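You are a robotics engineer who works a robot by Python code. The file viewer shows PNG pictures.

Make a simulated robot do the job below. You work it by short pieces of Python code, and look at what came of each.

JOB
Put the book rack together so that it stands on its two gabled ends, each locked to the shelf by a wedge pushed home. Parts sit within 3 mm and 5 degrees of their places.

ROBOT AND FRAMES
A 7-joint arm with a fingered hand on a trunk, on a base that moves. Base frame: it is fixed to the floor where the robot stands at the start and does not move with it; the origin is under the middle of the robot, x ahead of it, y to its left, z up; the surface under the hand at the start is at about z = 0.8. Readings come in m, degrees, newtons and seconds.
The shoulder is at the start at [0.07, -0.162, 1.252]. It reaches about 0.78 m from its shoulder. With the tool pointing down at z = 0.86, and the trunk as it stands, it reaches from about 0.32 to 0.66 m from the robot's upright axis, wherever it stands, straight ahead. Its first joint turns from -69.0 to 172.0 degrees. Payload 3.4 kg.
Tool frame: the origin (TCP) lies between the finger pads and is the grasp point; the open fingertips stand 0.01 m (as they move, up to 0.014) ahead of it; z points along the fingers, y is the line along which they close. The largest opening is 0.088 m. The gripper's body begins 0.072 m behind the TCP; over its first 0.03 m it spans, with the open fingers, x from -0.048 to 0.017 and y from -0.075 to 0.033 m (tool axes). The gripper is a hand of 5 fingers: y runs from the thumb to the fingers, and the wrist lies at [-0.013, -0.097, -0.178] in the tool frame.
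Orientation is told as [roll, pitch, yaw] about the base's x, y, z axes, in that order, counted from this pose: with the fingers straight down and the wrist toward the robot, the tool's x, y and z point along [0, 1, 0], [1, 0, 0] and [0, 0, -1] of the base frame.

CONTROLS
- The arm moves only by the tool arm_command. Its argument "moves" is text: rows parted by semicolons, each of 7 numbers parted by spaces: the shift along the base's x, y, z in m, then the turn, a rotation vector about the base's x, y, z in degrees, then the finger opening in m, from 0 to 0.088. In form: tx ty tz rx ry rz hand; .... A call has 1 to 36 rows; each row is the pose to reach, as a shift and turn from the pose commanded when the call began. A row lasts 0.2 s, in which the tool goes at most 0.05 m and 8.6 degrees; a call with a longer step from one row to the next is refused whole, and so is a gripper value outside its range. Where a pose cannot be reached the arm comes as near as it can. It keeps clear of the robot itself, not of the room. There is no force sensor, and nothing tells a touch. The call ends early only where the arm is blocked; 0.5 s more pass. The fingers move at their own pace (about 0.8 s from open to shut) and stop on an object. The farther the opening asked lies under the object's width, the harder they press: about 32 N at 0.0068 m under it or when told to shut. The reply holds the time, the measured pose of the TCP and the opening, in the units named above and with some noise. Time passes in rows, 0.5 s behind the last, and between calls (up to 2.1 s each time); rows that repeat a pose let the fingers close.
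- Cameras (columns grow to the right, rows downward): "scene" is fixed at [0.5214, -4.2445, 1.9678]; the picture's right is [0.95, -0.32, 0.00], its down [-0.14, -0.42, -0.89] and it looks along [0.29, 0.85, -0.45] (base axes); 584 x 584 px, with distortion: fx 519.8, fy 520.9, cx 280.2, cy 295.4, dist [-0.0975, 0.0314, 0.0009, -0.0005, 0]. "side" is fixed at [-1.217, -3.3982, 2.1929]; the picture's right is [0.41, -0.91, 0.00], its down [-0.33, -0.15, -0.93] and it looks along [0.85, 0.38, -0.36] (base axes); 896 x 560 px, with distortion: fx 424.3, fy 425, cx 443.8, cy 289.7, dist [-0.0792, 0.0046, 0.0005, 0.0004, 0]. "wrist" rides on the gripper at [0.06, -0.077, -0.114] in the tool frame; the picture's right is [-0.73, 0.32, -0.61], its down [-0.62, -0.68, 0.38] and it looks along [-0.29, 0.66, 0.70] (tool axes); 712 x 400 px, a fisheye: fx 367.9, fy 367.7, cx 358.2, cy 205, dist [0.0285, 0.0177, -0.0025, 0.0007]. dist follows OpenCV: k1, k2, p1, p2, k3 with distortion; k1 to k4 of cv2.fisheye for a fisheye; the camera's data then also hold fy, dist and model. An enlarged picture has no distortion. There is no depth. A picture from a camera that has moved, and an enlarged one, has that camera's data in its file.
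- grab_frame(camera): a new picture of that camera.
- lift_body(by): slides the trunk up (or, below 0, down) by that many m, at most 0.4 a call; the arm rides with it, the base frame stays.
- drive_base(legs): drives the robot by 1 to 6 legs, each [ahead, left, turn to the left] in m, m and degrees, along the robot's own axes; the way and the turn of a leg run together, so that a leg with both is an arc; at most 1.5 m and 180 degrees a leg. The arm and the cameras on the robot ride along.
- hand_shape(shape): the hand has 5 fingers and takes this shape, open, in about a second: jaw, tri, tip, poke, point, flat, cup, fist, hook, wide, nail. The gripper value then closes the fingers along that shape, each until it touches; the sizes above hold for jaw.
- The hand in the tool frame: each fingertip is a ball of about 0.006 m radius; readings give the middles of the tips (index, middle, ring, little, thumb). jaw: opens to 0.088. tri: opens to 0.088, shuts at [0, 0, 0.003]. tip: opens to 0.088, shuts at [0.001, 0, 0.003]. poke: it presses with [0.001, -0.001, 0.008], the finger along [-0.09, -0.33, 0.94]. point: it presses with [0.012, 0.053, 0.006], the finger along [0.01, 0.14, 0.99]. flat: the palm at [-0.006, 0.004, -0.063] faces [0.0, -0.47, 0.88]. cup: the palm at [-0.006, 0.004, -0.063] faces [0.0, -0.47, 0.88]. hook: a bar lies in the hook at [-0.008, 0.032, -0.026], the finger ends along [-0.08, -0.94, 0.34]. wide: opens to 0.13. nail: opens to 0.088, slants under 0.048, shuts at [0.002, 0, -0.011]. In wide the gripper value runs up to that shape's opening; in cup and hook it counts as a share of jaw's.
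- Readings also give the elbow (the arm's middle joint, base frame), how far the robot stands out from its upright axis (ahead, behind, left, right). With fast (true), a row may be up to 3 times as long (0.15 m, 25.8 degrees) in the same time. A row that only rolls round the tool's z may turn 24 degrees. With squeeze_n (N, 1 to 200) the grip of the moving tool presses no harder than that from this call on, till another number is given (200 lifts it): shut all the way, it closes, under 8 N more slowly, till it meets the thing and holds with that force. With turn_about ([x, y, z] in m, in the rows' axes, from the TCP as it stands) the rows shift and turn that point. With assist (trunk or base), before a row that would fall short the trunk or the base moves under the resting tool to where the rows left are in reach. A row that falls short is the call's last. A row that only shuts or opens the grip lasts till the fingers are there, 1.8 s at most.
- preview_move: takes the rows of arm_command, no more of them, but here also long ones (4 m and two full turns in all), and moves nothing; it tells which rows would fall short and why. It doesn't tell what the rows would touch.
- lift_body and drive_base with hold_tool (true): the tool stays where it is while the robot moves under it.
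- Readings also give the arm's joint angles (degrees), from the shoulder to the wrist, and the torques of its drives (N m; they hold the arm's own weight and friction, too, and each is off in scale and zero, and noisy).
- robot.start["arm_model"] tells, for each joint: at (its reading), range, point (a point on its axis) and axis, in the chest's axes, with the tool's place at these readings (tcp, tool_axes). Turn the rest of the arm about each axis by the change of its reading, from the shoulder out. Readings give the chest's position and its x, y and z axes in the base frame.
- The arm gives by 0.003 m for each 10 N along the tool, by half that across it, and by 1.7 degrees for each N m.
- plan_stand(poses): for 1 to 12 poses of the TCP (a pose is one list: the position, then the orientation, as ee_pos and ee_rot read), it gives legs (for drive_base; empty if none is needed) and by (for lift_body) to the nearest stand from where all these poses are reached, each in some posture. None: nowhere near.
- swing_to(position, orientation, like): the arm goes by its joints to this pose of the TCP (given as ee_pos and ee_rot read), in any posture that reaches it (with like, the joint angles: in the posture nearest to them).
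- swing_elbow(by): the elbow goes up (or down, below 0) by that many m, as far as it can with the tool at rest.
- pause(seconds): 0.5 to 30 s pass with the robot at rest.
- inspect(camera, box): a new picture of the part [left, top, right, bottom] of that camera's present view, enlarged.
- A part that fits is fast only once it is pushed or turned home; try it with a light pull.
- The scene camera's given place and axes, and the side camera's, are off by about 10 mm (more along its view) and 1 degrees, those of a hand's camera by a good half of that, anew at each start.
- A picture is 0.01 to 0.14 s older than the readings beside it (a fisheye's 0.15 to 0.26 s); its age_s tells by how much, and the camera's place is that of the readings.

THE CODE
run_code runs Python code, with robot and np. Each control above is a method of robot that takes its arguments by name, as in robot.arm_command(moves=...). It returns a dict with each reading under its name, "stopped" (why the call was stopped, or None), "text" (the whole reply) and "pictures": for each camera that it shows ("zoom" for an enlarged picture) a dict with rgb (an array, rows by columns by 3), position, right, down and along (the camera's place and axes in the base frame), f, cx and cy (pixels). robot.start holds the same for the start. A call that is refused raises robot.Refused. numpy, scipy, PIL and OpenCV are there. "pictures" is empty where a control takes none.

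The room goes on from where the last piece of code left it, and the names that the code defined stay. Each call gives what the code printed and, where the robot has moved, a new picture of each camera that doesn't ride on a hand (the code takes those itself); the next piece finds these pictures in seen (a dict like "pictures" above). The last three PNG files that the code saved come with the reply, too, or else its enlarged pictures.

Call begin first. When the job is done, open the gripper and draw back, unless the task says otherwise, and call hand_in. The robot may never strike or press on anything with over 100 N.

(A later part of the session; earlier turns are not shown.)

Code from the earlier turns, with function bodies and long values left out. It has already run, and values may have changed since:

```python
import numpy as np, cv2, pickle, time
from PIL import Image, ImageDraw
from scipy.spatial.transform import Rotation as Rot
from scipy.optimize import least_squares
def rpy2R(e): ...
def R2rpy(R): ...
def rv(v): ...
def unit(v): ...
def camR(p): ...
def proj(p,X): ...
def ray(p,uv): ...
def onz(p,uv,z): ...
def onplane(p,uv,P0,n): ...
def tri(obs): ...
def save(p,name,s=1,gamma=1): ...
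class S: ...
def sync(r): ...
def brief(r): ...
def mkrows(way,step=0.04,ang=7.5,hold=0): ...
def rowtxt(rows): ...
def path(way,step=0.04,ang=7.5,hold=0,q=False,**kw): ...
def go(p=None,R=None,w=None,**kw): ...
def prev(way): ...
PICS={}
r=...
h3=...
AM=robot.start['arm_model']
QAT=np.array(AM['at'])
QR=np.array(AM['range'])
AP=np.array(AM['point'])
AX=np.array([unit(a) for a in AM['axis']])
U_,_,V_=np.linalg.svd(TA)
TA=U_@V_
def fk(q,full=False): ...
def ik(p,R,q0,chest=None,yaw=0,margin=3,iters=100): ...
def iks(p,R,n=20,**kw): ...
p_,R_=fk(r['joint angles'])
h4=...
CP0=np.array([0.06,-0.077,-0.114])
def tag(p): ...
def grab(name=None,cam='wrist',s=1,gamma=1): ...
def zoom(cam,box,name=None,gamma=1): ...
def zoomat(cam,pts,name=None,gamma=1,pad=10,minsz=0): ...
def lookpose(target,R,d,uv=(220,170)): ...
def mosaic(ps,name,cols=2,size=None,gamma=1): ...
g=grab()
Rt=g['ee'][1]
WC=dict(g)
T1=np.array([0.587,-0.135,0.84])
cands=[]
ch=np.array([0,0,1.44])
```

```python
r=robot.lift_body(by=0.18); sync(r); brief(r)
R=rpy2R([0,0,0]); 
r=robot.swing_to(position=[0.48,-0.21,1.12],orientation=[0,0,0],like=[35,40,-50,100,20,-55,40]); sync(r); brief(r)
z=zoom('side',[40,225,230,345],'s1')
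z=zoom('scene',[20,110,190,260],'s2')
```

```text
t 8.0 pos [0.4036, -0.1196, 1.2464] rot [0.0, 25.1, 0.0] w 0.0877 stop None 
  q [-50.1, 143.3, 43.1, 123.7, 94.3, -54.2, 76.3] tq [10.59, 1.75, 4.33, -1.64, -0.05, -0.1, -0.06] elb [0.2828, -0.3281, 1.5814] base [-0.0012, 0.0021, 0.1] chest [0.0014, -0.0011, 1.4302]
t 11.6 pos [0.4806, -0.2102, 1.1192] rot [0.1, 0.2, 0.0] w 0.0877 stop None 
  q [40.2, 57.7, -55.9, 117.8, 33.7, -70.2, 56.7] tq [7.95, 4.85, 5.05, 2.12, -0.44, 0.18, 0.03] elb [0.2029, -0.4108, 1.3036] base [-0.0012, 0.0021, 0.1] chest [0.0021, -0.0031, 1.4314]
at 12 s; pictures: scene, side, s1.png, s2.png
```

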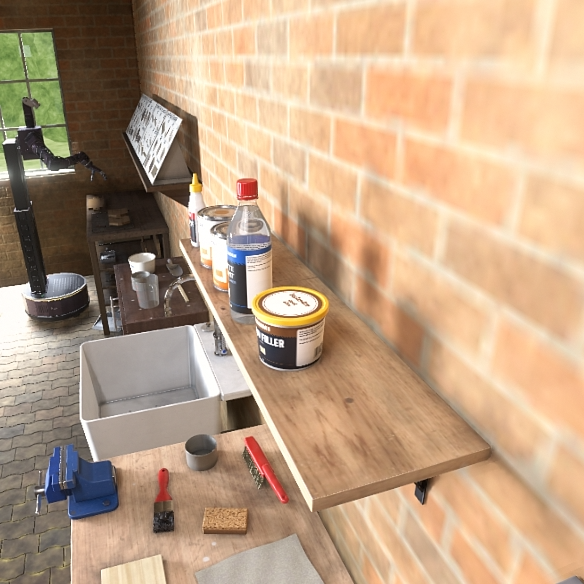

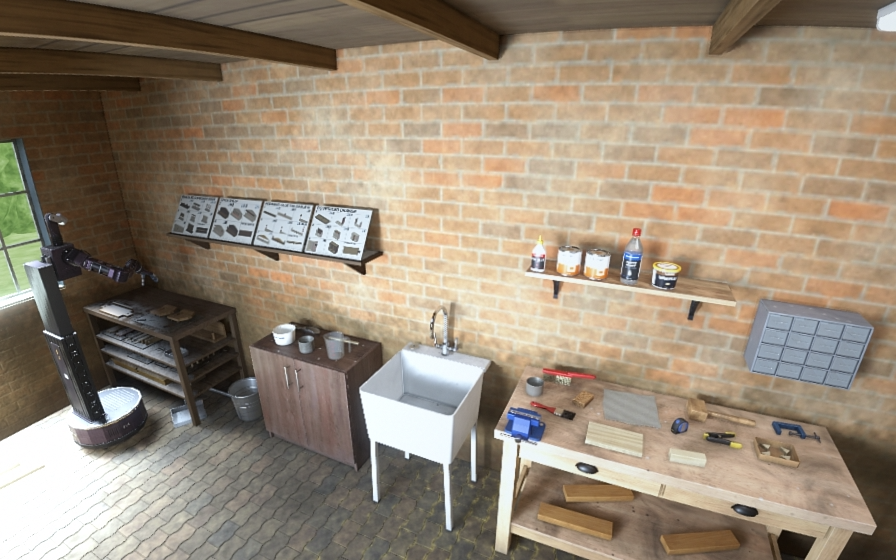

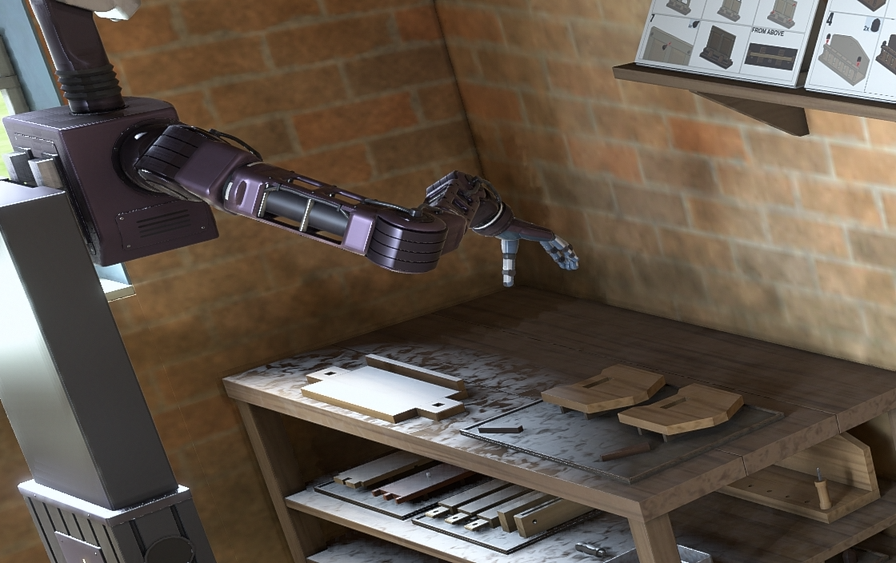

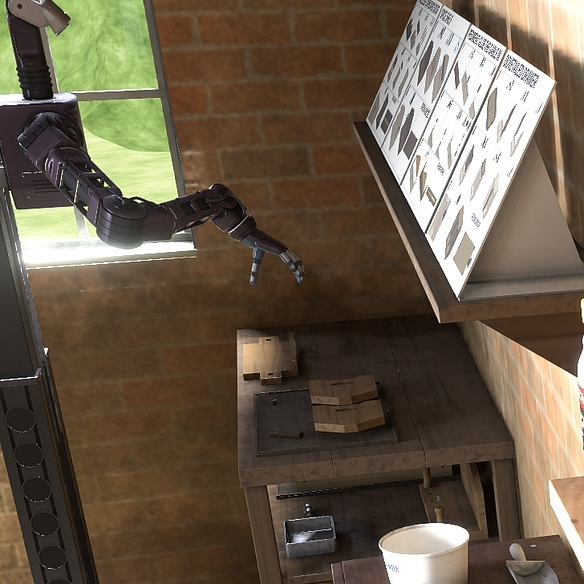

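```python
E1c=np.array([[0.512,-0.052,0.84],[0.662,-0.05,0.84],[0.664,-0.185,0.84],[0.59,-0.228,0.84],[0.509,-0.185,0.84],[0.509,-0.185,0.81],[0.512,-0.052,0.81]])
CAL=[]
for i,e in enumerate(([0,0,0],[0,20,0],[0,15,-30],[-20,10,10],[-15,15,55],[0,10,40],[20,15,10],[0,-15,20])):
    R=rpy2R(e); p=lookpose(T1,R,0.32,uv=(210,160))
    r=robot.preview_move(moves=rowtxt([(p,R,0.088)]))
    if 'every row' not in r['text']: print(e,r['text']); continue
    go(p,R,hold=3); 
    if S.bad: break
    CAL.append(zoomat('wrist',E1c,'c%d'%i,gamma=0.7))
mosaic(CAL,'m',cols=3,size=470,gamma=0.7)
```

```text
t 13.7 pos [0.4835, -0.2249, 0.9908] rot [0.1, -0.1, 0.0] w 0.0877 stop None 
  q [29.7, 51.1, -60.3, 98.2, 20.5, -50.4, 57.8] tq [8.37, 6.25, 4.46, 2.2, -0.25, 0.29, -0.04] elb [0.1862, -0.3854, 1.253] base [-0.0012, 0.0021, 0.1] chest [-0.0004, -0.0019, 1.4329]
  err mm [-2.6624 -1.0024  0.3407] deg [ 0.1    -0.1     0.0001]
t 15.0 pos [0.5428, -0.2225, 1.0158] rot [0.1, 19.6, -0.1] w 0.0877 stop None 
  q [49.8, 38.5, -63.4, 72.0, 52.0, -65.1, 31.6] tq [11.13, 2.74, 4.14, 1.84, -0.21, 0.26, 0.02] elb [0.2746, -0.3348, 1.2764] base [-0.0012, 0.0021, 0.1] chest [-0.0003, -0.0021, 1.4329]
  err mm [-0.9038  1.3976 -0.074 ] deg [ 0.0937 -0.4001 -0.1339]
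t 16.7 pos [0.4932, -0.1816, 1.0119] rot [-0.1, 14.8, -30.1] w 0.0877 stop None 
  q [47.1, 41.1, -71.7, 92.9, 35.5, -77.2, 83.8] tq [10.25, 3.5, 4.64, 1.56, -0.24, -0.01, -0.02] elb [0.2619, -0.3429, 1.2668] base [-0.0012, 0.0021, 0.1] chest [0.0012, -0.0024, 1.4315]
  err mm [1.2766 1.1577 0.4688] deg [-0.1838 -0.1247 -0.0743]
t 19.6 pos [0.5238, -0.179, 1.0281] rot [-19.9, 9.8, 9.9] w 0.0877 stop None 
  q [61.9, 38.8, -92.8, 92.1, 31.6, -67.9, 52.2] tq [11.12, 2.03, 4.95, 1.34, -0.4, -0.07, 0.03] elb [0.3003, -0.3343, 1.3107] base [-0.0012, 0.0021, 0.1] chest [0.0012, -0.0022, 1.432]
  err mm [-0.3509 -0.3468  1.4093] deg [ 0.1316 -0.18   -0.1172]
t 21.4 pos [0.5915, -0.2045, 1.0308] rot [-14.9, 14.8, 54.9] w 0.0877 stop None 
  q [68.8, 36.4, -95.5, 64.8, 78.7, -40.9, -28.8] tq [12.68, 2.07, 4.62, 0.14, -0.03, 0.29, 0.0] elb [0.3168, -0.3211, 1.3323] base [-0.0012, 0.0021, 0.1] chest [0.0013, -0.0023, 1.432]
  err mm [-3.0635  1.5125  2.0965] deg [ 0.2192 -0.0357 -0.1257]
t 22.9 pos [0.588, -0.2501, 1.0087] rot [0.2, 9.7, 40.0] w 0.0877 stop None 
  q [61.9, 35.8, -84.3, 46.5, 99.1, -43.7, -39.4] tq [13.24, 3.16, 3.61, 0.2, 0.13, 0.25, -0.02] elb [0.3067, -0.3166, 1.3083] base [-0.0012, 0.0021, 0.1] chest [0.0014, -0.0024, 1.432]
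  err mm [-0.0842  0.0379  3.0163] deg [ 0.3438 -0.1032 -0.0342]
t 24.8 pos [0.5407, -0.2809, 0.974] rot [20.0, 15.0, 9.8] w 0.0877 stop None 
  q [54.7, 41.6, -82.7, 45.2, 110.5, -41.4, -15.1] tq [12.21, 3.9, 3.63, 0.38, 0.24, 0.08, -0.06] elb [0.2764, -0.3486, 1.2881] base [-0.0012, 0.0021, 0.1] chest [0.0014, -0.0026, 1.4314]
  err mm [-2.1076 -1.0286  0.7022] deg [-0.   0.  -0.2]
t 26.6 pos [0.4879, -0.2645, 0.9624] rot [0.0, -15.5, 20.2] w 0.0877 stop None 
  q [19.6, 54.3, -54.7, 83.7, 25.6, -9.7, 32.8] tq [7.48, 7.2, 4.19, 1.87, 0.06, 0.43, -0.02] elb [0.1516, -0.3978, 1.2507] base [-0.0012, 0.0021, 0.1] chest [0.0014, -0.0026, 1.432]
  err mm [-1.3839  0.6686  3.1662] deg [ 0.1718 -0.4695  0.2   ]
at 27 s; pictures: scene, side, c6.png, c7.png, m.png
```

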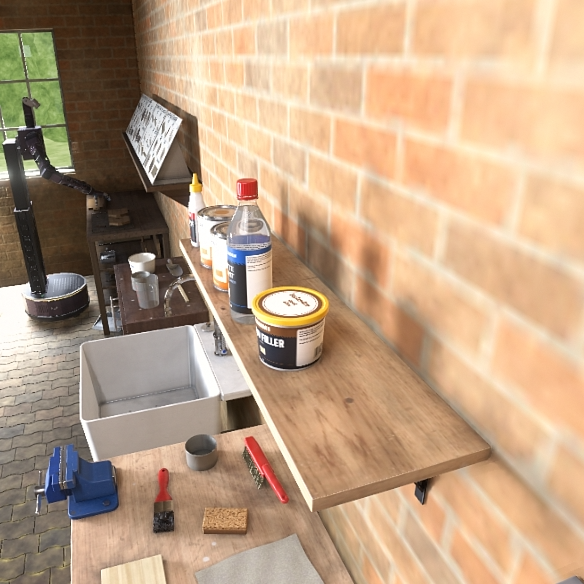

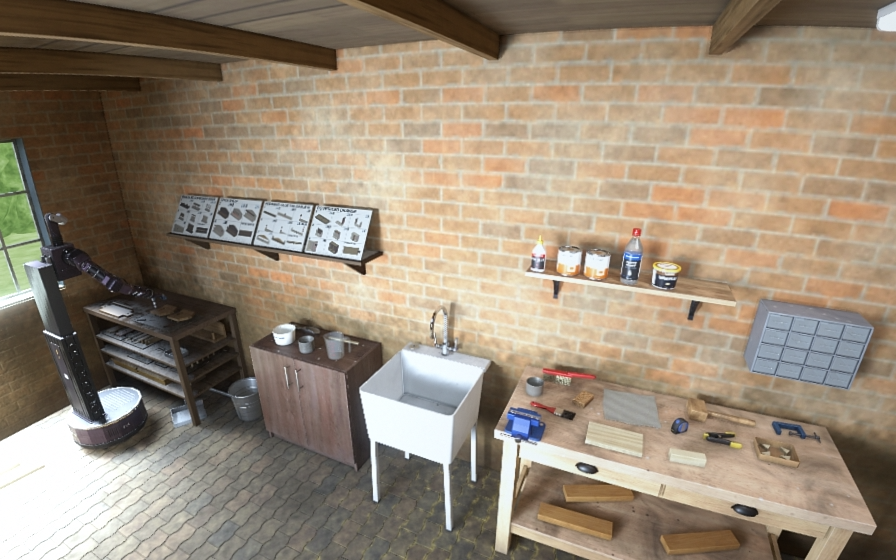

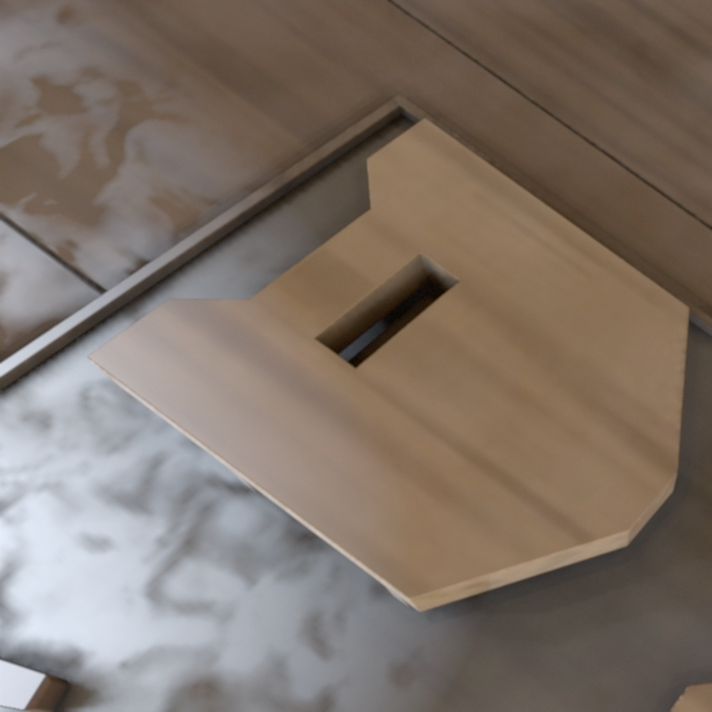

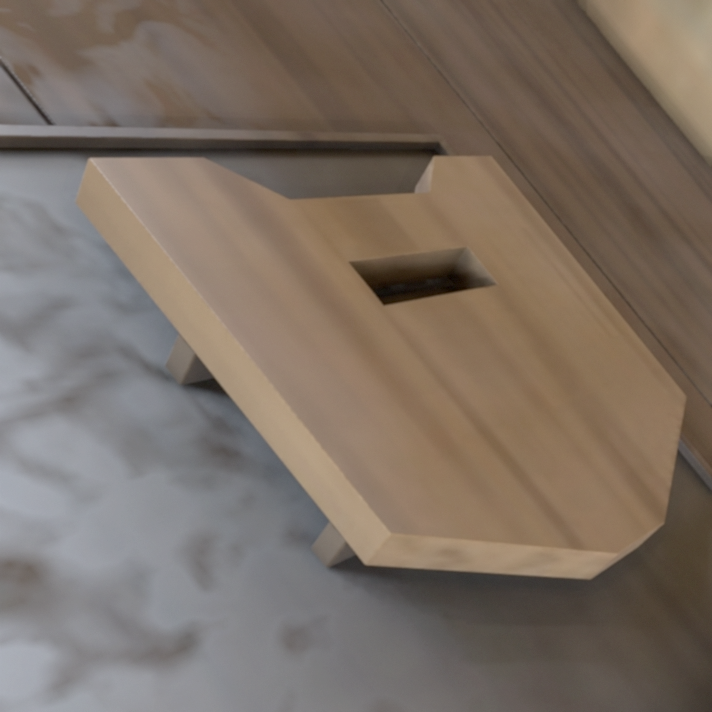

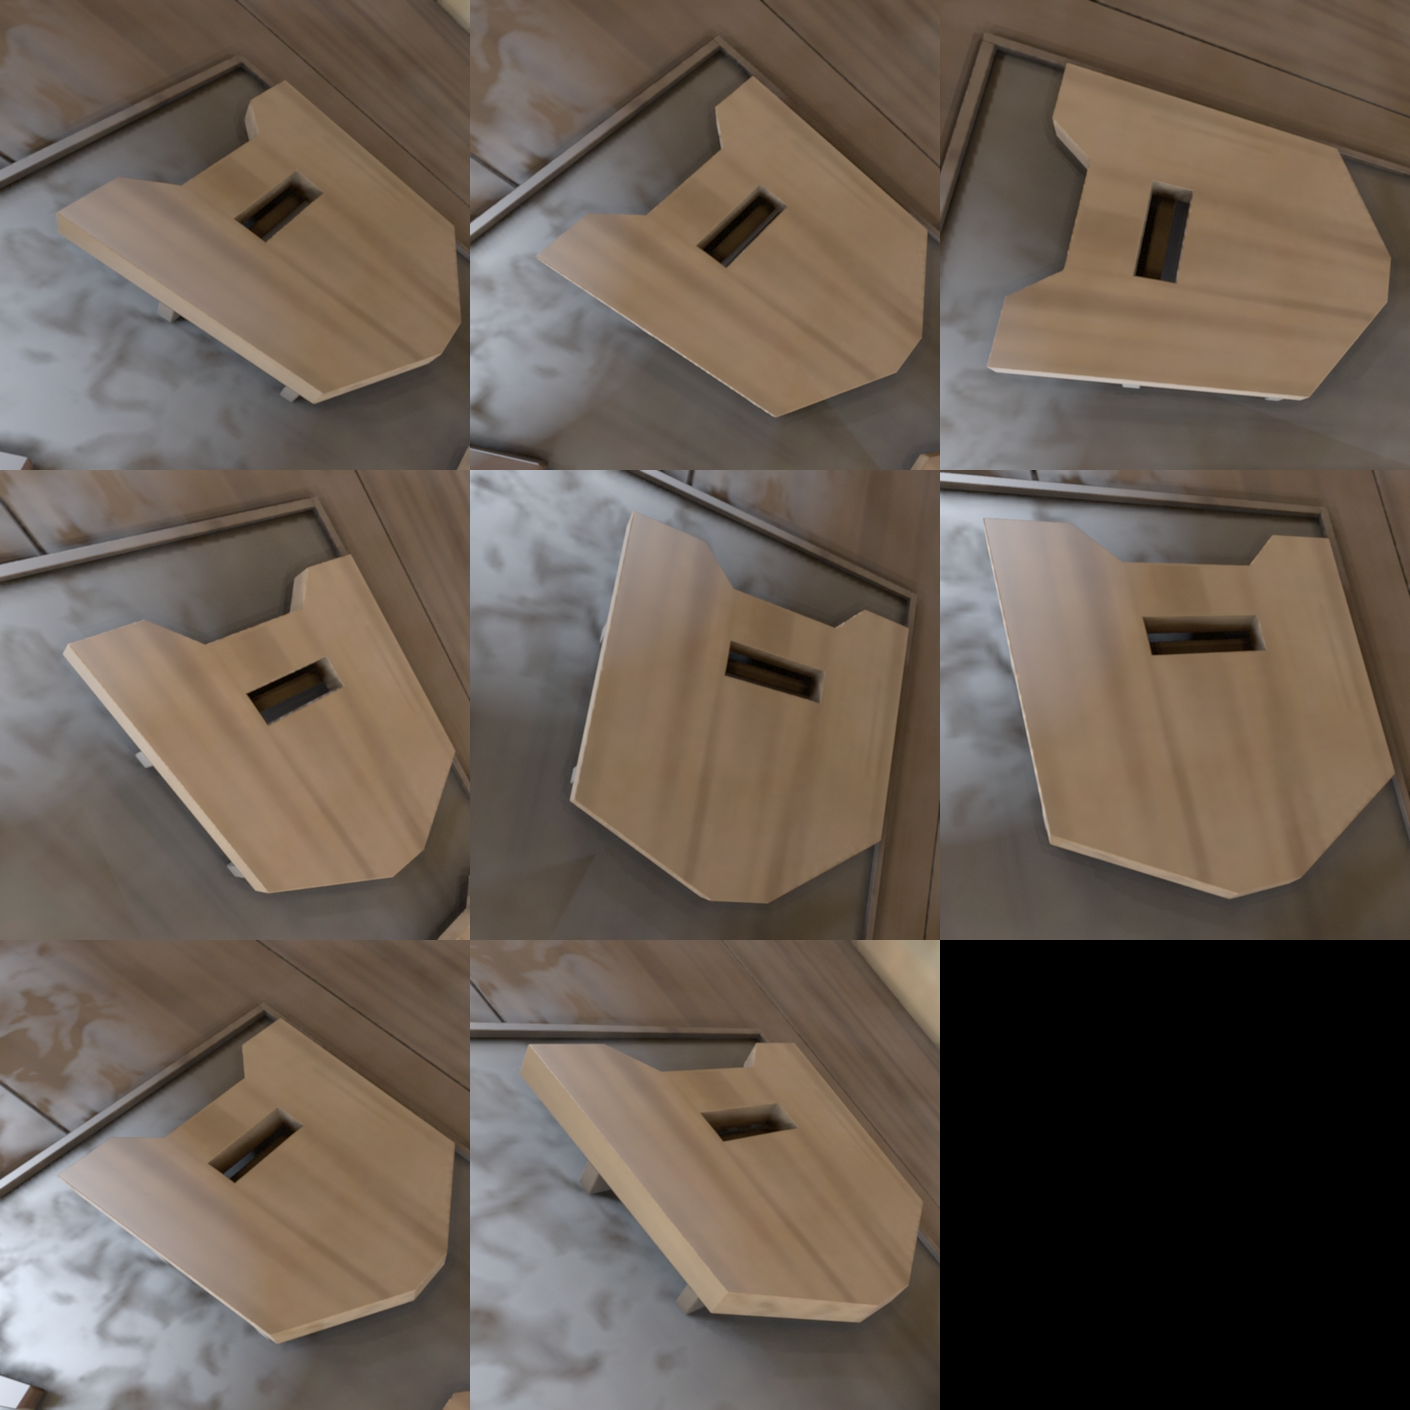

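```python
h5=r'''
from scipy.ndimage import map_coordinates, gaussian_filter
def T(R,p):
    M=np.eye(4); M[:3,:3]=R; M[:3,3]=p; return M
def v2T(v): return T(Rot.from_rotvec(v[3:6]).as_matrix(),v[:3])
def T2v(M): return np.r_[M[:3,3],Rot.from_matrix(M[:3,:3]).as_rotvec()]
def ap(M,X): X=np.array(X,float); return X@M[:3,:3].T+M[:3,3]
inv=np.linalg.inv
def pcam(p,c):
    c=np.atleast_2d(c); return np.stack([p['cx']+p['f']*c[:,0]/c[:,2],p['cy']+p.get('fy',p['f'])*c[:,1]/c[:,2]],1)
def camT(p): return T(camR(p).T,p['position'])
def withT(p,M):
    q=dict(p); q['position']=M[:3,3].copy(); q['right'],q['down'],q['along']=M[:3,0].copy(),M[:3,1].copy(),M[:3,2].copy(); return q
def prism(poly,holes,a,b,perm=(0,1,2)):
    """poly CCW in (0,1), extruded along axis 2 from a to b -> edges, faces"""
    E=[];F=[]
    def P(u,v,w):
        x=np.zeros(3); x[list(perm)]=(u,v,w); return x
    for li,L in enumerate([poly]+holes):
        n=len(L)
        for i in range(n):
            p,q=L[i],L[(i+1)%n]
            E+=[(P(*p,b),P(*q,b)),(P(*p,a),P(*q,a)),(P(*p,a),P(*p,b))]
            F.append(([P(*p,a),P(*q,a),P(*q,b),P(*p,b)],[]))
    for w in (a,b): F.append(([P(*p,w) for p in poly],[[P(*p,w) for p in H] for H in holes]))
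    return np.array(E),F
def inpoly(x,P):
    ins=np.zeros(len(x),bool); n=len(P)
    for i in range(n):
        a,b=P[i],P[(i+1)%n]
        if a[1]==b[1]: continue
        ins^=((a[1]>x[:,1])!=(b[1]>x[:,1]))&(x[:,0]<(b[0]-a[0])*(x[:,1]-a[1])/(b[1]-a[1])+a[0])
    return ins
def occl(X,o,F,eps=4e-4):
    hid=np.zeros(len(X),bool); D=o-X; L=np.linalg.norm(D,axis=1); D=D/L[:,None]
    for P,Hs in F:
        P=np.array(P); n=sum(np.cross(P[i],P[(i+1)%len(P)]) for i in range(len(P))); n=unit(n)
        den=D@n; den=np.where(np.abs(den)<1e-9,1e-9,den); t=((P[0]-X)@n)/den; ok=(t>eps)&(t<L)
        if not ok.any(): continue
        ax=[i for i in range(3) if i!=np.argmax(np.abs(n))]; Y=(X+D*t[:,None])[:,ax]
        ins=inpoly(Y,P[:,ax])
        for H in Hs: ins&=~inpoly(Y,np.array(H)[:,ax])
        hid|=ok&ins
    return hid
def samples(E,sp=0.003,mn=3):
    ei=[];ts=[]
    for i,(a,b) in enumerate(E):
        L=np.linalg.norm(b-a); n=max(mn,int(L/sp)); m=min(0.2,0.002/L)
        ei+=[i]*n; ts+=list(np.linspace(m,1-m,n))
    return np.array(ei),np.array(ts)
def epts(E,ei,ts): return E[ei,0]*(1-ts[:,None])+E[ei,1]*ts[:,None]
def gimg(p):
    if 'g' not in p: p['g']=gaussian_filter(255*(p['rgb']/255.)**0.8,(0.8,0.8,0))
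    return p['g']
def findedges(p,Mco,E,F,k,sp=0.003,thr=1.5,occ=None,mask=None,skip=()):
    ei,ts=samples(E,sp); X=epts(E,ei,ts); o=inv(Mco)[:3,3]
    vis=~occl(X,o,F+(occ or []))&~np.isin(ei,list(skip)); c=ap(Mco,X); vis&=c[:,2]>0.01
    uv=pcam(p,c); d=pcam(p,ap(Mco,X+1e-3*(E[ei,1]-E[ei,0])))-uv; d/=np.maximum(np.linalg.norm(d,axis=1),1e-12)[:,None]
    H,W=p['rgb'].shape[:2]; vis&=(uv[:,0]>k+4)&(uv[:,0]<W-k-5)&(uv[:,1]>k+4)&(uv[:,1]<H-k-5)
    if mask is not None: vis&=~mask[np.clip(uv[:,1].astype(int),0,H-1),np.clip(uv[:,0].astype(int),0,W-1)]
    ei,ts,uv,d=ei[vis],ts[vis],uv[vis],d[vis]; n=np.stack([-d[:,1],d[:,0]],1)
    s=np.arange(-k-1,k+1.01,0.5); tt=np.arange(-3,3.1,1.0)
    P=uv[:,None,None,:]+n[:,None,None,:]*s[None,:,None,None]+d[:,None,None,:]*tt[None,None,:,None]
    g=gimg(p); V=np.stack([map_coordinates(g[...,c],[P[...,1],P[...,0]],order=1,mode='nearest').mean(2) for c in range(3)],-1)
    G=np.linalg.norm(V[:,2:]-V[:,:-2],axis=2)/np.sqrt(3); ss=s[1:-1]
    pk=np.zeros_like(G); pk[:,1:-1]=np.where((G[:,1:-1]>=G[:,2:])&(G[:,1:-1]>=G[:,:-2]),G[:,1:-1],0)
    j=np.argmax(np.sqrt(pk)*np.exp(-0.5*(ss/(0.8*k))**2),1); ar=np.arange(len(j)); ok=pk[ar,j]>thr; j=np.clip(j,1,len(ss)-2)
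    # centroid of the peak
    off=np.zeros(len(j))
    for i in ar:
        a=b=j[i]; h=0.6*G[i,j[i]]
        while a>0 and G[i,a-1]>h and G[i,a-1]<=G[i,a]*1.05: a-=1
        while b<len(ss)-1 and G[i,b+1]>h and G[i,b+1]<=G[i,b]*1.05: b+=1
        w=np.maximum(G[i,a:b+1]-h,1e-9); off[i]=(w*ss[a:b+1]).sum()/w.sum()
    return dict(ei=ei[ok],ts=ts[ok],uv=(uv+n*off[:,None])[ok],n=n[ok])
def eres(p,Mco,E,m): return ((pcam(p,ap(Mco,epts(E,m['ei'],m['ts'])))-m['uv'])*m['n']).sum(1)
def overlay(p,items,gamma=0.7,s=1,ms=()):
    a=(255*(p['rgb']/255.)**gamma).astype(np.uint8); im=Image.fromarray(a).resize((int(a.shape[1]*s),int(a.shape[0]*s)),Image.BICUBIC); d=ImageDraw.Draw(im)
    for k,(Mco,(E,F)) in enumerate(items):
        ei,ts=samples(E,0.0015); X=epts(E,ei,ts); c=ap(Mco,X); vis=~occl(X,inv(Mco)[:3,3],F)&(c[:,2]>0.01)
        for u,v in (pcam(p,c[vis])+0.5)*s-0.5: d.ellipse([u-0.6,v-0.6,u+0.6,v+0.6],fill=[(0,255,0),(255,0,255),(0,255,255),(255,255,0)][k%4])
    for m in ms:
        for u,v in (m['uv']+0.5)*s-0.5: d.point((u,v),fill=(255,0,0))
    return im
def end2d(d):
    w,fi,ni,nh,sh,H,aw,mc,mw,mb,mt,th=d
    poly=[(-w,0),(-fi,0),(-ni,nh),(ni,nh),(fi,0),(w,0),(w,sh),(aw,H),(-aw,H),(-w,sh)]
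    return poly,[(mc-mw,mb),(mc+mw,mb),(mc+mw,mt),(mc-mw,mt)]
def endmodel(d):
    poly,h=end2d(d); return prism(poly,[h],-d[11]/2,d[11]/2)
'''
open('h5.py','w').write(h5); exec(h5)
cl=[[(57,212),(110,179),(182,185),(258,136),(251,102),(285,81),(455,227),(461,320),(441,353),(323,394),(235,219),(299,171),(322,192),(266,241)],
[(538,256),(583,214),(648,215),(722,148),(716,106),(752,77),(927,232),(922,338),(896,373),(778,414),(697,246),(761,186),(787,205),(726,267)],
[(989,366),(1005,296),(1064,270),(1090,163),(1054,118),(1067,64),(1338,149),(1391,260),(1387,302),(1310,396),(1135,276),(1153,182),(1193,191),(1176,283)],
[(68,644),(143,621),(206,644),(303,609),(305,570),(351,555),(455,751),(424,851),(394,877),(270,892),(247,694),(326,657),(342,686),(270,726)],
[(633,512),(705,541),(735,589),(835,627),(866,611),(908,628),(881,841),(769,902),(712,899),(573,799),(731,641),(823,672),(820,703),(725,673)],
[(986,518),(1073,523),(1121,562),(1250,565),(1272,535),(1328,538),(1394,773),(1303,878),(1234,894),(1052,835),(1143,617),(1257,615),(1266,650),(1152,655)],
[(89,357),(166,298),(251,299),(370,207),(368,159),(425,119),(689,307),(678,471),(630,531),(413,596),(315,339),(421,254),(460,279),(356,368)],
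[(89,158),(205,158),(289,199),(430,191),(435,156),(492,156),(686,396),(664,522),(615,553),(391,533),(349,262),(466,247),(497,285),(384,305)]]
UV=[(np.array(c)-[470*(i%3),470*(i//3)])*712/470 if i<6 else np.array(c,float) for i,c in enumerate(cl)]
for k in range(14):
    X,e=tri([(CAL[i],UV[i][k]) for i in range(8)]); print(k,X,np.round(e))
# end frame: u=+x, v=-y, n=-z ; top face is n=-th/2
d0=np.array([0.075,0.045,0.027,0.022,0.135,0.18,0.012,0,0.025,0.043,0.061,0.018])
M0=T(np.diag([1,-1,-1.]),[0.587,-0.05,0.83])
def topv(d):
    a,b=end2d(d); return np.c_[np.array(a+b),-np.ones(14)*d[11]/2]
def f(x):
    d=np.r_[0.075,x[:10],0.018]; return np.concatenate([(pcam(CAL[i],ap(v2T(x[10+6*i:16+6*i]),topv(d)))-UV[i]).ravel() for i in range(8)])
x=np.r_[d0[1:11],np.concatenate([T2v(inv(camT(p))@M0) for p in CAL])]
s=least_squares(f,x,loss='soft_l1'); x=s.x; print(x[:10]*1000,np.abs(s.fun).mean())
x=np.r_[x[:10],0.018,x[10:]]
for k in (4,3,2):
    d=np.r_[0.075,x[:11]]; E,F=endmodel(d)
    ms=[findedges(CAL[i],v2T(x[11+6*i:17+6*i]),E,F,k) for i in range(8)]
    def f(x):
        E,_=endmodel(np.r_[0.075,x[:11]]); return np.concatenate([eres(CAL[i],v2T(x[11+6*i:17+6*i]),E,ms[i]) for i in range(8)])
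    s=least_squares(f,x,loss='cauchy',f_scale=0.5,x_scale='jac'); x=s.x; print(x[:11]*1000,np.median(np.abs(s.fun)),len(s.fun))
dE=np.r_[0.075,x[:11]]; MCO=[v2T(x[11+6*i:17+6*i]) for i in range(8)]
mosaic([overlay(CAL[i],[(MCO[i],endmodel(dE))]) for i in (2,7)],'m')
```

```text
0 [ 0.5145 -0.0491  0.8382] [1. 7. 2. 6. 5. 6. 3. 3.]
1 [ 0.5444 -0.0484  0.838 ] [10.  5.  2.  5.  8.  7.  2.  5.]
2 [ 0.5616 -0.067   0.8383] [2. 6. 3. 3. 7. 4. 2. 2.]
3 [ 0.6168 -0.0675  0.8397] [4. 3. 5. 2. 5. 6. 0. 1.]
4 [ 0.6339 -0.0495  0.8385] [4. 3. 2. 7. 6. 5. 1. 1.]
5 [ 0.6641 -0.0496  0.8393] [2. 4. 4. 2. 4. 5. 1. 1.]
6 [ 0.6639 -0.1852  0.8398] [3. 4. 1. 2. 5. 4. 1. 2.]
7 [ 0.6029 -0.2251  0.8402] [1. 4. 5. 5. 7. 6. 2. 3.]
8 [ 0.5745 -0.2248  0.84  ] [ 1.  4.  2.  3. 10.  4.  3.  5.]
9 [ 0.5146 -0.1847  0.8387] [4. 5. 1. 3. 4. 4. 2. 4.]
10 [ 0.5639 -0.0947  0.8392] [2. 4. 2. 3. 6. 5. 2. 2.]
11 [ 0.6142 -0.0949  0.8394] [4. 5. 4. 2. 4. 6. 1. 3.]
12 [ 0.6153 -0.1124  0.8379] [1. 3. 2. 4. 5. 4. 1. 0.]
13 [ 0.5641 -0.1127  0.8394] [1. 3. 2. 3. 7. 3. 2. 1.]
[ 44.8811  27.8905  17.9858 136.3642 176.355   14.3119   0.0821  25.2815  45.5807  63.7444] 0.9922795872965475
[ 44.3441  28.2848  17.9599 135.2594 175.4754  13.8182  -0.2686  25.0736  45.0806  63.4815  18.3238] 0.2742447112508381 2831
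[ 44.11    28.4127  17.9284 135.0482 175.2187  13.7881  -0.3537  24.9998  44.9883  63.3628  18.2134] 0.23793779216647698 2867
[ 44.0608  28.4398  17.9211 134.9416 175.0762  13.782   -0.4452  24.9308  44.9361  63.3125  18.1933] 0.22292749201882683 2786
at 27 s; pictures: m.png
```

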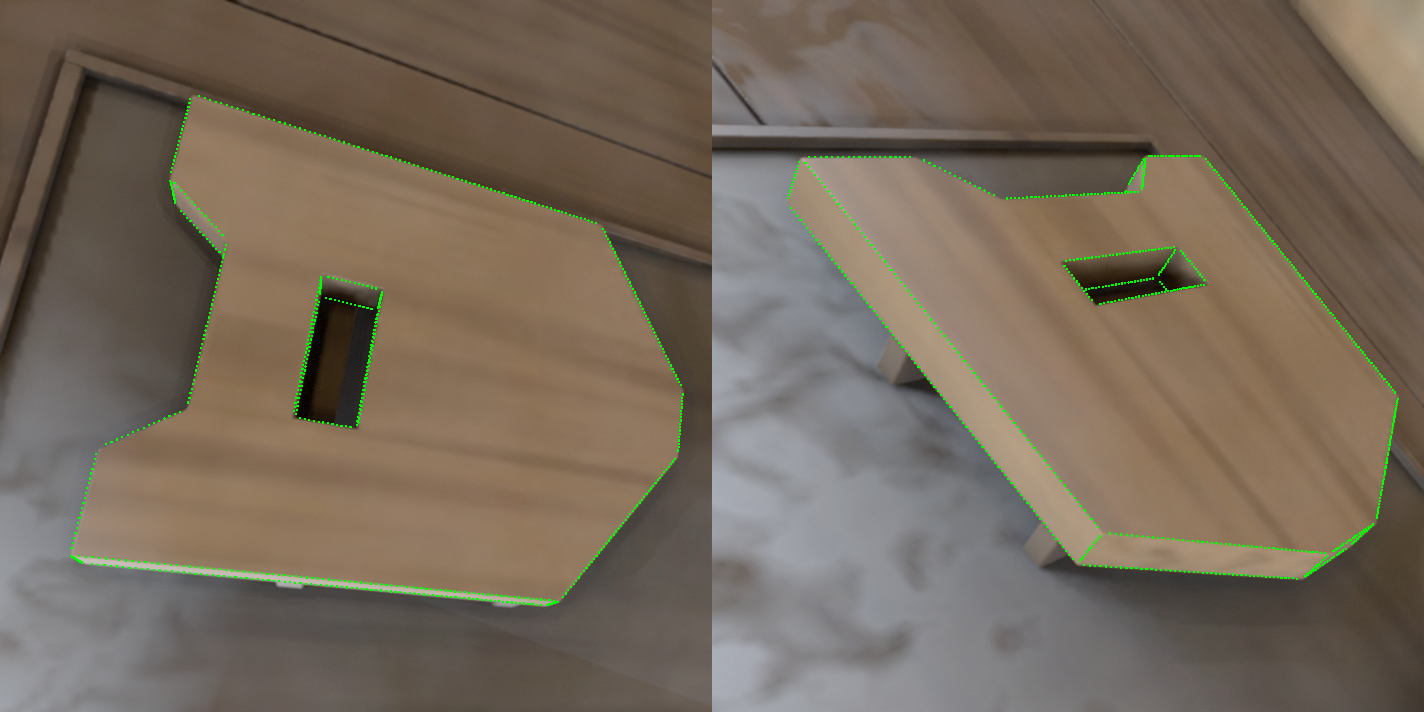

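```python
X0=T(camR(WC).T,CP0)
def toolT(p,src):
    if src=='cmd': return T(p['cmd'][1],p['cmd'][0])
    if src=='ee': return T(p['ee'][1],p['ee'][0])
    if src=='cam': return camT(p)@inv(X0)
    if src=='fk':
        a,b=fk(p['q']); U,_,V=np.linalg.svd(p['cax']); return T(U@V,p['chest'])@T(b,a)
    if src=='avg':
        A=toolT(p,'ee');B=toolT(p,'cam'); return A@v2T(0.5*T2v(inv(A)@B))
for src in ('cmd','ee','cam','fk','avg'):
    def f(x):
        out=[]
        for i in range(8):
            M=MCO[i].copy(); M[:3,3]*=1+x[12]
            D=inv(M0@v2T(x[6:12]))@toolT(CAL[i],src)@X0@v2T(x[:6])@M; v=T2v(D); out+=list(v[:3]/0.001)+list(v[3:]/0.003)
        return np.r_[out,x[:3]/0.005,x[3:6]/0.01,x[12]/0.001]
    s=least_squares(f,np.zeros(13)); r_=s.fun[:48].reshape(8,6)
    print(src,'X mm',s.x[:3]*1000,'deg',np.degrees(s.x[3:6]),'obj',(M0@v2T(s.x[6:12]))[:3,3],np.degrees(s.x[9:12]),'scale',s.x[12],'rms mm',r_[:,:3].std(0),'deg',np.degrees(r_[:,3:].std(0)*0.003))
for p in CAL: print([np.round((toolT(p,s)[:3,3]-p['cmd'][0])*1000,1) for s in ('ee','cam','fk')])
```

```text
cmd X mm [-0.3179  0.2146 -0.5883] deg [0.1079 0.034  0.8359] obj [ 0.5918 -0.0482  0.8323] [ 0.3678 -0.1033  0.5548] scale -4.4779253142161664e-05 rms mm [1.4221 0.9685 1.3898] deg [0.1466 0.1734 0.1094]
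ee X mm [-0.5963  0.7649  0.3027] deg [-0.0836 -0.1506  0.5595] obj [ 0.5896 -0.0484  0.8323] [ 0.3233 -0.1985  0.4682] scale 9.068328105500285e-07 rms mm [0.5791 0.1642 0.5741] deg [0.1534 0.151  0.0543]
cam X mm [-1.2657 -0.3706  1.3629] deg [-0.0235 -0.1566  0.5609] obj [ 0.5897 -0.0479  0.831 ] [ 0.3785 -0.2342  0.3919] scale 1.8405328518653247e-05 rms mm [0.7047 0.6416 0.5277] deg [0.1925 0.1653 0.0474]
fk X mm [ 0.1322  0.438  -1.5023] deg [-0.0413 -0.1763  0.5116] obj [ 0.5883 -0.047   0.834 ] [ 0.2084 -0.2262  0.3913] scale -2.530634035026846e-05 rms mm [0.8928 0.3426 0.7376] deg [0.1695 0.1546 0.0582]
avg X mm [-0.9312  0.1978  0.8333] deg [-0.0536 -0.1535  0.5603] obj [ 0.5897 -0.0482  0.8316] [ 0.3509 -0.2164  0.4301] scale 9.619102908525277e-06 rms mm [0.6212 0.3583 0.5211] deg [0.1711 0.1546 0.0441]
[array([-2.7, -1. ,  0.3]), array([-3.9, -2.4, -0.2]), array([-3.8,  0.6,  1.7])]
[array([-0.9,  1.4, -0.1]), array([-1.4, -0.3,  0.1]), array([-2.7,  3.1,  1.7])]
[array([1.3, 1.2, 0.5]), array([0.8, 1.4, 0.4]), array([0.5, 1.9, 0.3])]
[array([-0.4, -0.3,  1.4]), array([-1. , -1.6,  0.7]), array([-0.9,  1. ,  1.2])]
[array([-3.1,  1.5,  2.1]), array([-2. ,  0.3,  2. ]), array([-3.6,  2.6,  2.6])]
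[array([-0.1,  0. ,  3. ]), array([-0.2, -0.2,  2.7]), array([0. , 2.2, 2.8])]
[array([-2.1, -1. ,  0.7]), array([-2.9, -2.1,  0.1]), array([-2.4,  1. , -0.1])]
[array([-1.4,  0.7,  3.2]), array([-2.4,  0.2,  1.2]), array([-0.6,  2.2,  3.2])]
at 27 s; pictures: none, as the robot has not moved
```

```python
def unpack(x):
    d=np.r_[x[:12]]; X=X0@v2T(x[12:18]); Mo=M0@v2T(np.r_[x[18:21],0,0,x[21]]); 
    return d,X,Mo,[inv(toolT(CAL[i],'ee')@v2T(x[22+6*i:28+6*i])@X)@Mo for i in range(8)]
x=np.r_[dE,0,0,0,0,0,0.0098,0.0026,-0.0016,-0.002,0.008,np.zeros(48)]
# init on clicks
def pri(x): 
    z=x[22:].reshape(8,6); return np.r_[(z[:,:3]/0.0005).ravel(),(z[:,3:]/0.0012).ravel(),x[12:15]/0.004]
def f(x):
    d,X,Mo,Ms=unpack(x); return np.r_[np.concatenate([(pcam(CAL[i],ap(Ms[i],topv(d)))-UV[i]).ravel() for i in range(8)])/1.0,pri(x),(x[11]-0.018)*1e4]
s=least_squares(f,x,x_scale='jac'); x=s.x; print(x[:12]*1000,np.abs(s.fun[:224]).mean())
for k in (4,3,2,2):
    d,X,Mo,Ms=unpack(x); E,F=endmodel(d); ms=[findedges(CAL[i],Ms[i],E,F,k) for i in range(8)]
    def f(x):
        d,X,Mo,Ms=unpack(x); E,_=endmodel(d); e=np.concatenate([eres(CAL[i],Ms[i],E,ms[i]) for i in range(8)])
        return np.r_[np.sign(e)*np.sqrt(np.log1p((e/0.6)**2))*0.4,pri(x)]
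    s=least_squares(f,x,x_scale='jac'); x=s.x; print(x[:12]*1000)
d,XC,ME1,Ms=unpack(x); print('X',x[12:15]*1000,np.degrees(x[15:18]),'obj',ME1[:3,3],np.degrees(x[21]))
z=x[22:].reshape(8,6); print(np.c_[z[:,:3]*1000,np.degrees(z[:,3:])])
E,F=endmodel(d)
for j in range(len(E)):
    row=[]
    for i in range(8):
        e=eres(CAL[i],Ms[i],E,ms[i])[ms[i]['ei']==j]; row.append('%5.1f'%np.median(e) if len(e)>3 else '     ')
    if any(r.strip() for r in row): print(j,np.round(E[j].mean(0)*1000),' '.join(row))
```

```text
[ 74.3802  44.6582  27.7414  17.9766 135.2431 174.9322  14.2355   0.1506  25.0561  45.3309  63.2826  18.    ] 1.1085327138664915
[ 74.892   44.1546  28.1692  17.9319 134.8888 174.9647  13.7888  -0.2233  25.0372  44.9327  63.2967  18.149 ]
[ 74.9862  44.1127  28.2665  17.9394 134.8642 175.0075  13.7694  -0.2303  25.0429  44.9391  63.306   18.0887]
[ 75.029   44.0929  28.356   17.9472 134.8944 175.0506  13.7831  -0.3054  24.9881  44.9394  63.3279  18.0843]
[ 75.0292  44.1018  28.3642  17.9464 134.8936 175.05    13.7834  -0.3326  24.9613  44.9331  63.3257  18.0877]
X [-1.3485  0.1692 -0.2426] [-0.0575  0.0764  0.2986] obj [ 0.5896 -0.0485  0.8321] 0.3507923395628757
[[-0.0284  0.0329 -0.0675  0.0099 -0.0039  0.0255]
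 [ 0.2095  0.1478 -0.1864  0.0189 -0.0054 -0.0408]
 [-0.2205 -0.1811 -0.1057 -0.0432  0.0118 -0.0781]
 [-0.1205  0.8754  0.2354 -0.0436 -0.0253  0.0525]
 [-0.2782 -0.4447 -0.4714  0.0098 -0.0036  0.0193]
 [ 0.2045  0.0793  0.4617  0.0009 -0.015   0.0317]
 [ 0.1856 -0.045   0.3584  0.0019  0.0241  0.004 ]
 [ 0.0614 -0.4727 -0.2157  0.0449  0.0167 -0.0139]]
1 [-60.   0.  -9.]  -0.3  -0.9   0.2   0.4  -0.8  -0.2  -0.7  -0.0
2 [-75.   0.   0.]   0.4   0.4   0.3   0.1  -0.1  -0.1   0.9   0.2
4 [-36.   9.  -9.]  -0.5   0.2   0.4  -0.3  -0.4   0.2   0.2  -0.5
7 [ 0. 18. -9.]   0.1  -0.2   0.2   0.7  -0.1  -0.1  -0.2  -0.1
9 [36.  9.  9.]   0.1   0.0   0.2   0.0   0.6                  
10 [36.  9. -9.]  -0.6  -0.9  -0.8  -0.7   1.6   0.7   0.5  -0.1
13 [60.  0. -9.]   0.3  -0.2  -0.2   0.5   0.3   0.3  -0.0   0.3
14 [44.  0.  0.]  -0.3   0.2   0.1  -0.4  -0.5              -0.3
16 [75. 67. -9.]   0.0   0.2  -0.3   0.0   0.1   0.1   0.1   0.2
19 [ 44. 155.  -9.]  -0.1  -0.3   0.1  -0.1  -0.2  -0.0   0.1  -0.2
21 [  0. 175.   9.]                                 0.1  -0.1   0.1
22 [  0. 175.  -9.]   0.1  -0.5   0.1  -0.3   0.0  -1.6  -0.2  -1.4
23 [ 14. 175.   0.]                                 0.1   0.1   0.1
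24 [-44. 155.   9.]   0.5                     0.4   0.5   0.1   0.2
25 [-44. 155.  -9.]  -0.7   0.0   0.7   0.5  -0.9  -0.6  -1.0  -0.4
26 [-14. 175.   0.]   0.3                     0.2   0.9  -0.2   0.5
27 [-75.  67.   9.]   0.0   0.0   0.3   0.3   0.1   0.8   0.3  -0.0
28 [-75.  67.  -9.]  -0.0   1.0  -0.8  -0.5  -0.2  -0.3   0.1   0.1
29 [-75. 135.   0.]        -0.4   0.3   0.1         0.5   0.5  -0.1
30 [-0. 45.  9.]   1.2   1.2   0.4  -0.2   1.0   1.6   1.6   1.3
31 [-0. 45. -9.]  -0.2  -0.2  -1.0  -0.7  -0.3  -0.0  -0.3  -0.3
33 [25. 54.  9.]                     0.2                        
34 [25. 54. -9.]  -0.7   0.4   0.1  -0.7  -0.2   0.1  -0.3  -0.8
35 [25. 45.  0.]              -0.7   0.0               1.3   0.0
36 [-0. 63.  9.]               0.1  -0.3                        
37 [-0. 63. -9.]   0.0  -0.2  -1.0   0.1   0.0   0.2  -0.1   0.1
38 [25. 63.  0.]               0.4   0.5                        
40 [-25.  54.  -9.]   0.1  -0.8  -0.4   0.2   0.0   0.1  -0.2   0.3
at 27 s; pictures: none, as the robot has not moved
```

```python
dE=np.array([0.075,0.0443,0.028,0.018,0.135,0.175,0.014,0,0.0252,0.045,0.0634,0.018])
h6=r'''
def fix(p):
    """use calibrated wrist camera"""
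    return withT(p,toolT(p,'ee')@XC)
def wz(pts,name=None,gamma=0.7,pad=10,minsz=0):
    p=fix(zoomat('wrist',pts,name,gamma,pad,minsz))
    if name: PICS[name]=p
    return p
def safe(p,R):
    r=robot.preview_move(moves=rowtxt([(np.array(p),R,min(S.w,0.088))]))
    if 'every row' not in r['text']: print('NOT OK',r['text'].split('\n')[0]); return False
    return True
def look(target,e,d,uv=(210,160)):
    R=rpy2R(e); p=lookpose(target,R,d,uv)
    if not safe(p,R): return False
    go(p,R,hold=2,q=True); return not S.bad
def boxpts(c,h):
    return np.array(c)+np.array([[i,j,k] for i in(-1,1) for j in(-1,1) for k in(-1,1)])*h
def fitpose(views,model,M,dof=(0,1,2,3,4,5),ks=(8,5,3,2),pr=None,masks=None,occ=None,skip=(),sp=0.003,v=True,thr=1.5):
    """M: object->world. dof in world axes about object origin"""
    E,F=model; dof=list(dof)
    def mk(x):
        z=np.zeros(6); z[dof]=x; return T(Rot.from_rotvec(z[3:]).as_matrix()@M[:3,:3],M[:3,3]+z[:3])
    x=np.zeros(len(dof)); Ci=[inv(camT(p)) for p in views]
    for k in ks:
        ms=[findedges(p,C@mk(x),E,F,k,sp=sp,mask=None if masks is None else masks[i],occ=occ,skip=skip,thr=thr) for i,(p,C) in enumerate(zip(views,Ci))]
        f=lambda x: np.concatenate([eres(p,C@mk(x),E,m) for p,C,m in zip(views,Ci,ms)])
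        s=least_squares(f,x,loss='cauchy',f_scale=max(0.5,k/5),x_scale='jac'); x=s.x
    if v: print('fit n',len(s.fun),'med',np.round(np.median(np.abs(s.fun)),2),'d mm/deg',np.round([x[i]*(1000 if dof[i]<3 else 57.3) for i in range(len(dof))],2))
    return mk(x)
def ov(p,items,**kw): return overlay(p,[(inv(camT(p))@M,mod) for M,mod in items],**kw)
'''
open('h6.py','w').write(h6); exec(h6)
EM=endmodel(dE)
V=[]
if look((0.587,-0.36,0.84),[0,5,-10],0.33): V.append(wz(boxpts((0.587,-0.37,0.83),(0.085,0.12,0.015)),'e2a'))
if look((0.44,-0.35,0.81),[0,25,-10],0.27): V.append(wz(boxpts((0.44,-0.35,0.81),(0.05,0.05,0.01)),'w2a'))
if look((0.44,-0.04,0.81),[0,25,0],0.27): V.append(wz(boxpts((0.43,-0.04,0.81),(0.05,0.05,0.01)),'w1a'))
brief(S.last)
```

```text
t 32.2 pos [0.4202, -0.1253, 0.944] rot [-0.2, 24.7, -0.3] w 0.0877 stop None 
  q [38.3, 36.1, -72.5, 91.1, 37.8, -69.2, 57.2] tq [8.7, 2.63, 3.96, 2.6, -0.12, 0.1, 0.0] elb [0.2397, -0.3224, 1.2269] base [-0.0012, 0.0021, 0.1] chest [0.0012, -0.0023, 1.4325]
at 32 s; pictures: scene, side, e2a.png, w2a.png, w1a.png
```

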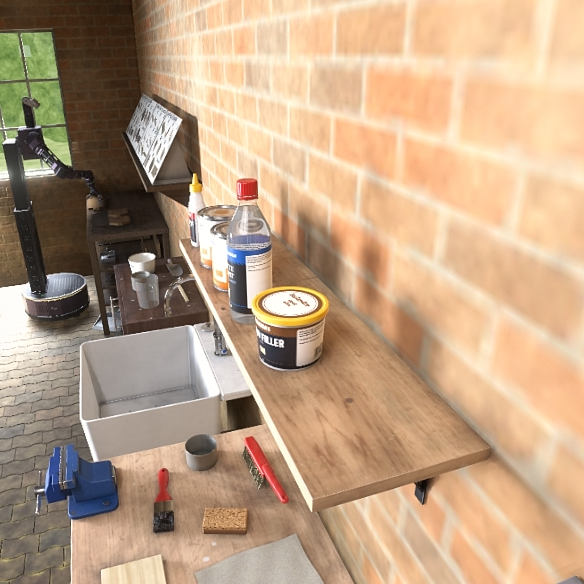

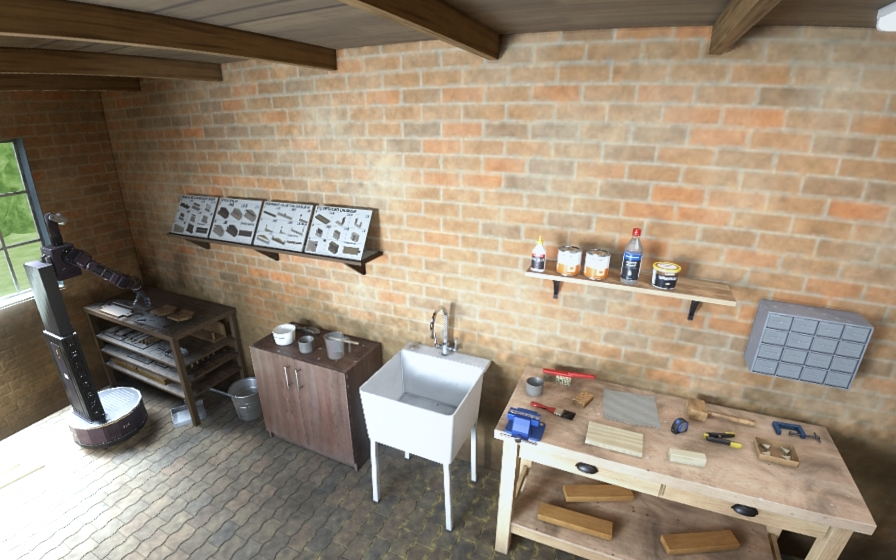

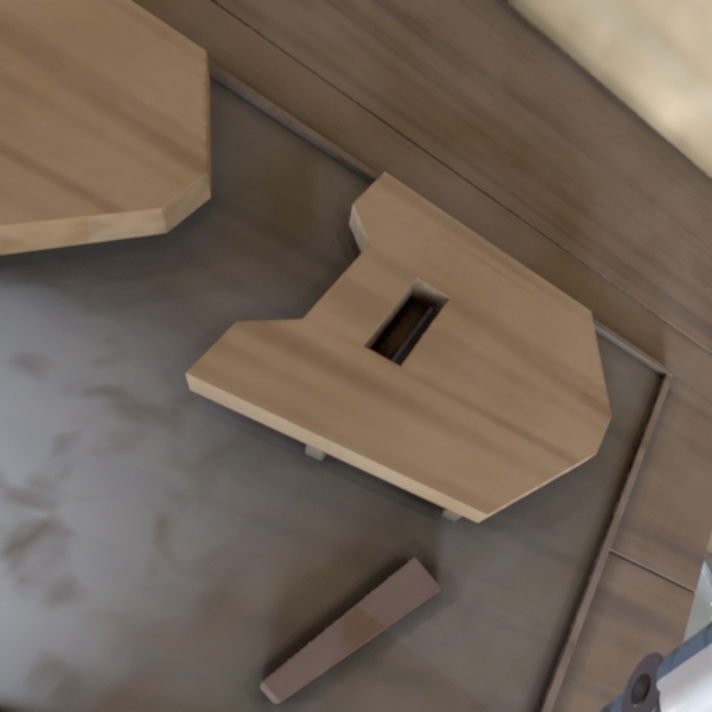

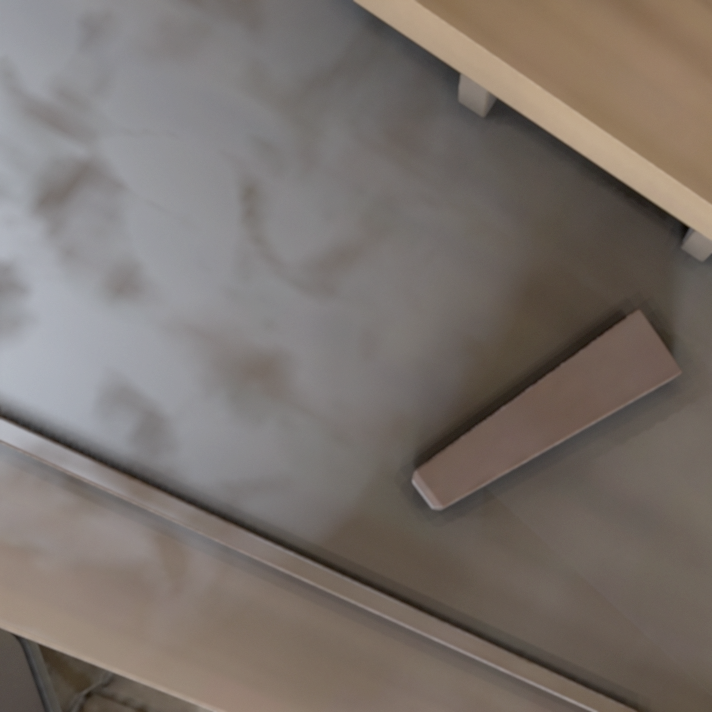

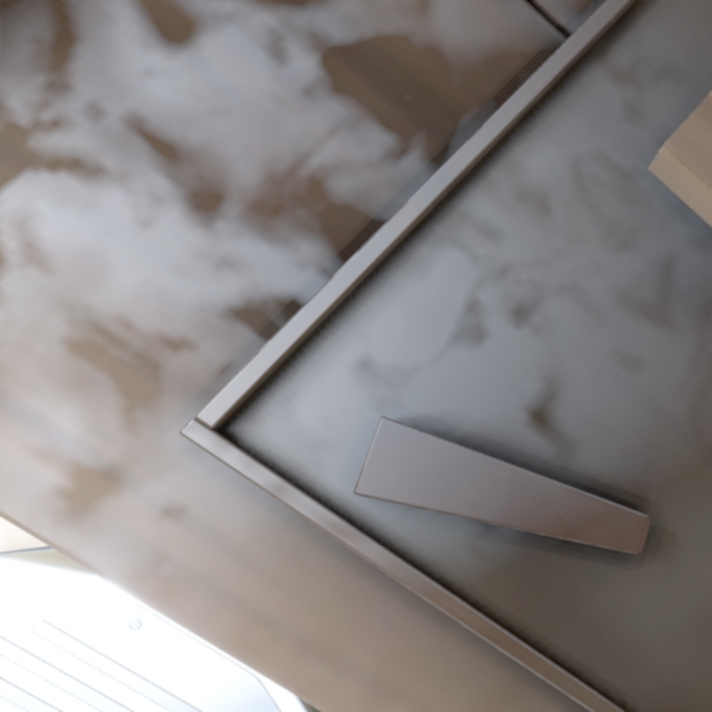

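```python
ME2=ME1.copy(); ME2[:3,3]=[0.589,-0.270,0.832]
ME2=fitpose([PICS['e2a']],EM,ME2,dof=(0,1,5),ks=(12,8,5,3,2)); ME2=fitpose([PICS['e2a']],EM,ME2,dof=(0,1,2,5),ks=(3,2)); print(ME2)
if look((0.44,-0.04,0.81),[0,0,30],0.25): wz(boxpts((0.435,-0.04,0.81),(0.03,0.04,0.01)),'w1b')
if look((0.45,0.15,0.82),[0,10,45],0.30): wz(boxpts((0.45,0.15,0.82),(0.07,0.05,0.02)),'t1a')
if look((0.45,0.15,0.82),[0,-10,60],0.30): wz(boxpts((0.45,0.15,0.82),(0.07,0.05,0.02)),'t1b')
brief(S.last)
```

```text
fit n 353 med 0.36 d mm/deg [ 0.97 -2.29  0.06]
fit n 353 med 0.34 d mm/deg [-0.17 -0.06  0.32 -0.  ]
[[ 1.     -0.0052  0.      0.5898]
 [-0.0052 -1.      0.     -0.2724]
 [ 0.      0.     -1.      0.8323]
 [ 0.      0.      0.      1.    ]]
t 37.0 pos [0.469, 0.0085, 0.9358] rot [-0.2, -10.3, 59.8] w 0.0877 stop None 
  q [49.9, 27.4, -97.6, 75.3, 56.9, -11.1, 0.7] tq [11.0, 0.39, 3.8, 1.32, 0.1, 0.55, -0.06] elb [0.2854, -0.2797, 1.2435] base [-0.0012, 0.0021, 0.1] chest [0.0007, -0.0022, 1.4329]
at 37 s; pictures: scene, side, w1b.png, t1a.png, t1b.png
```

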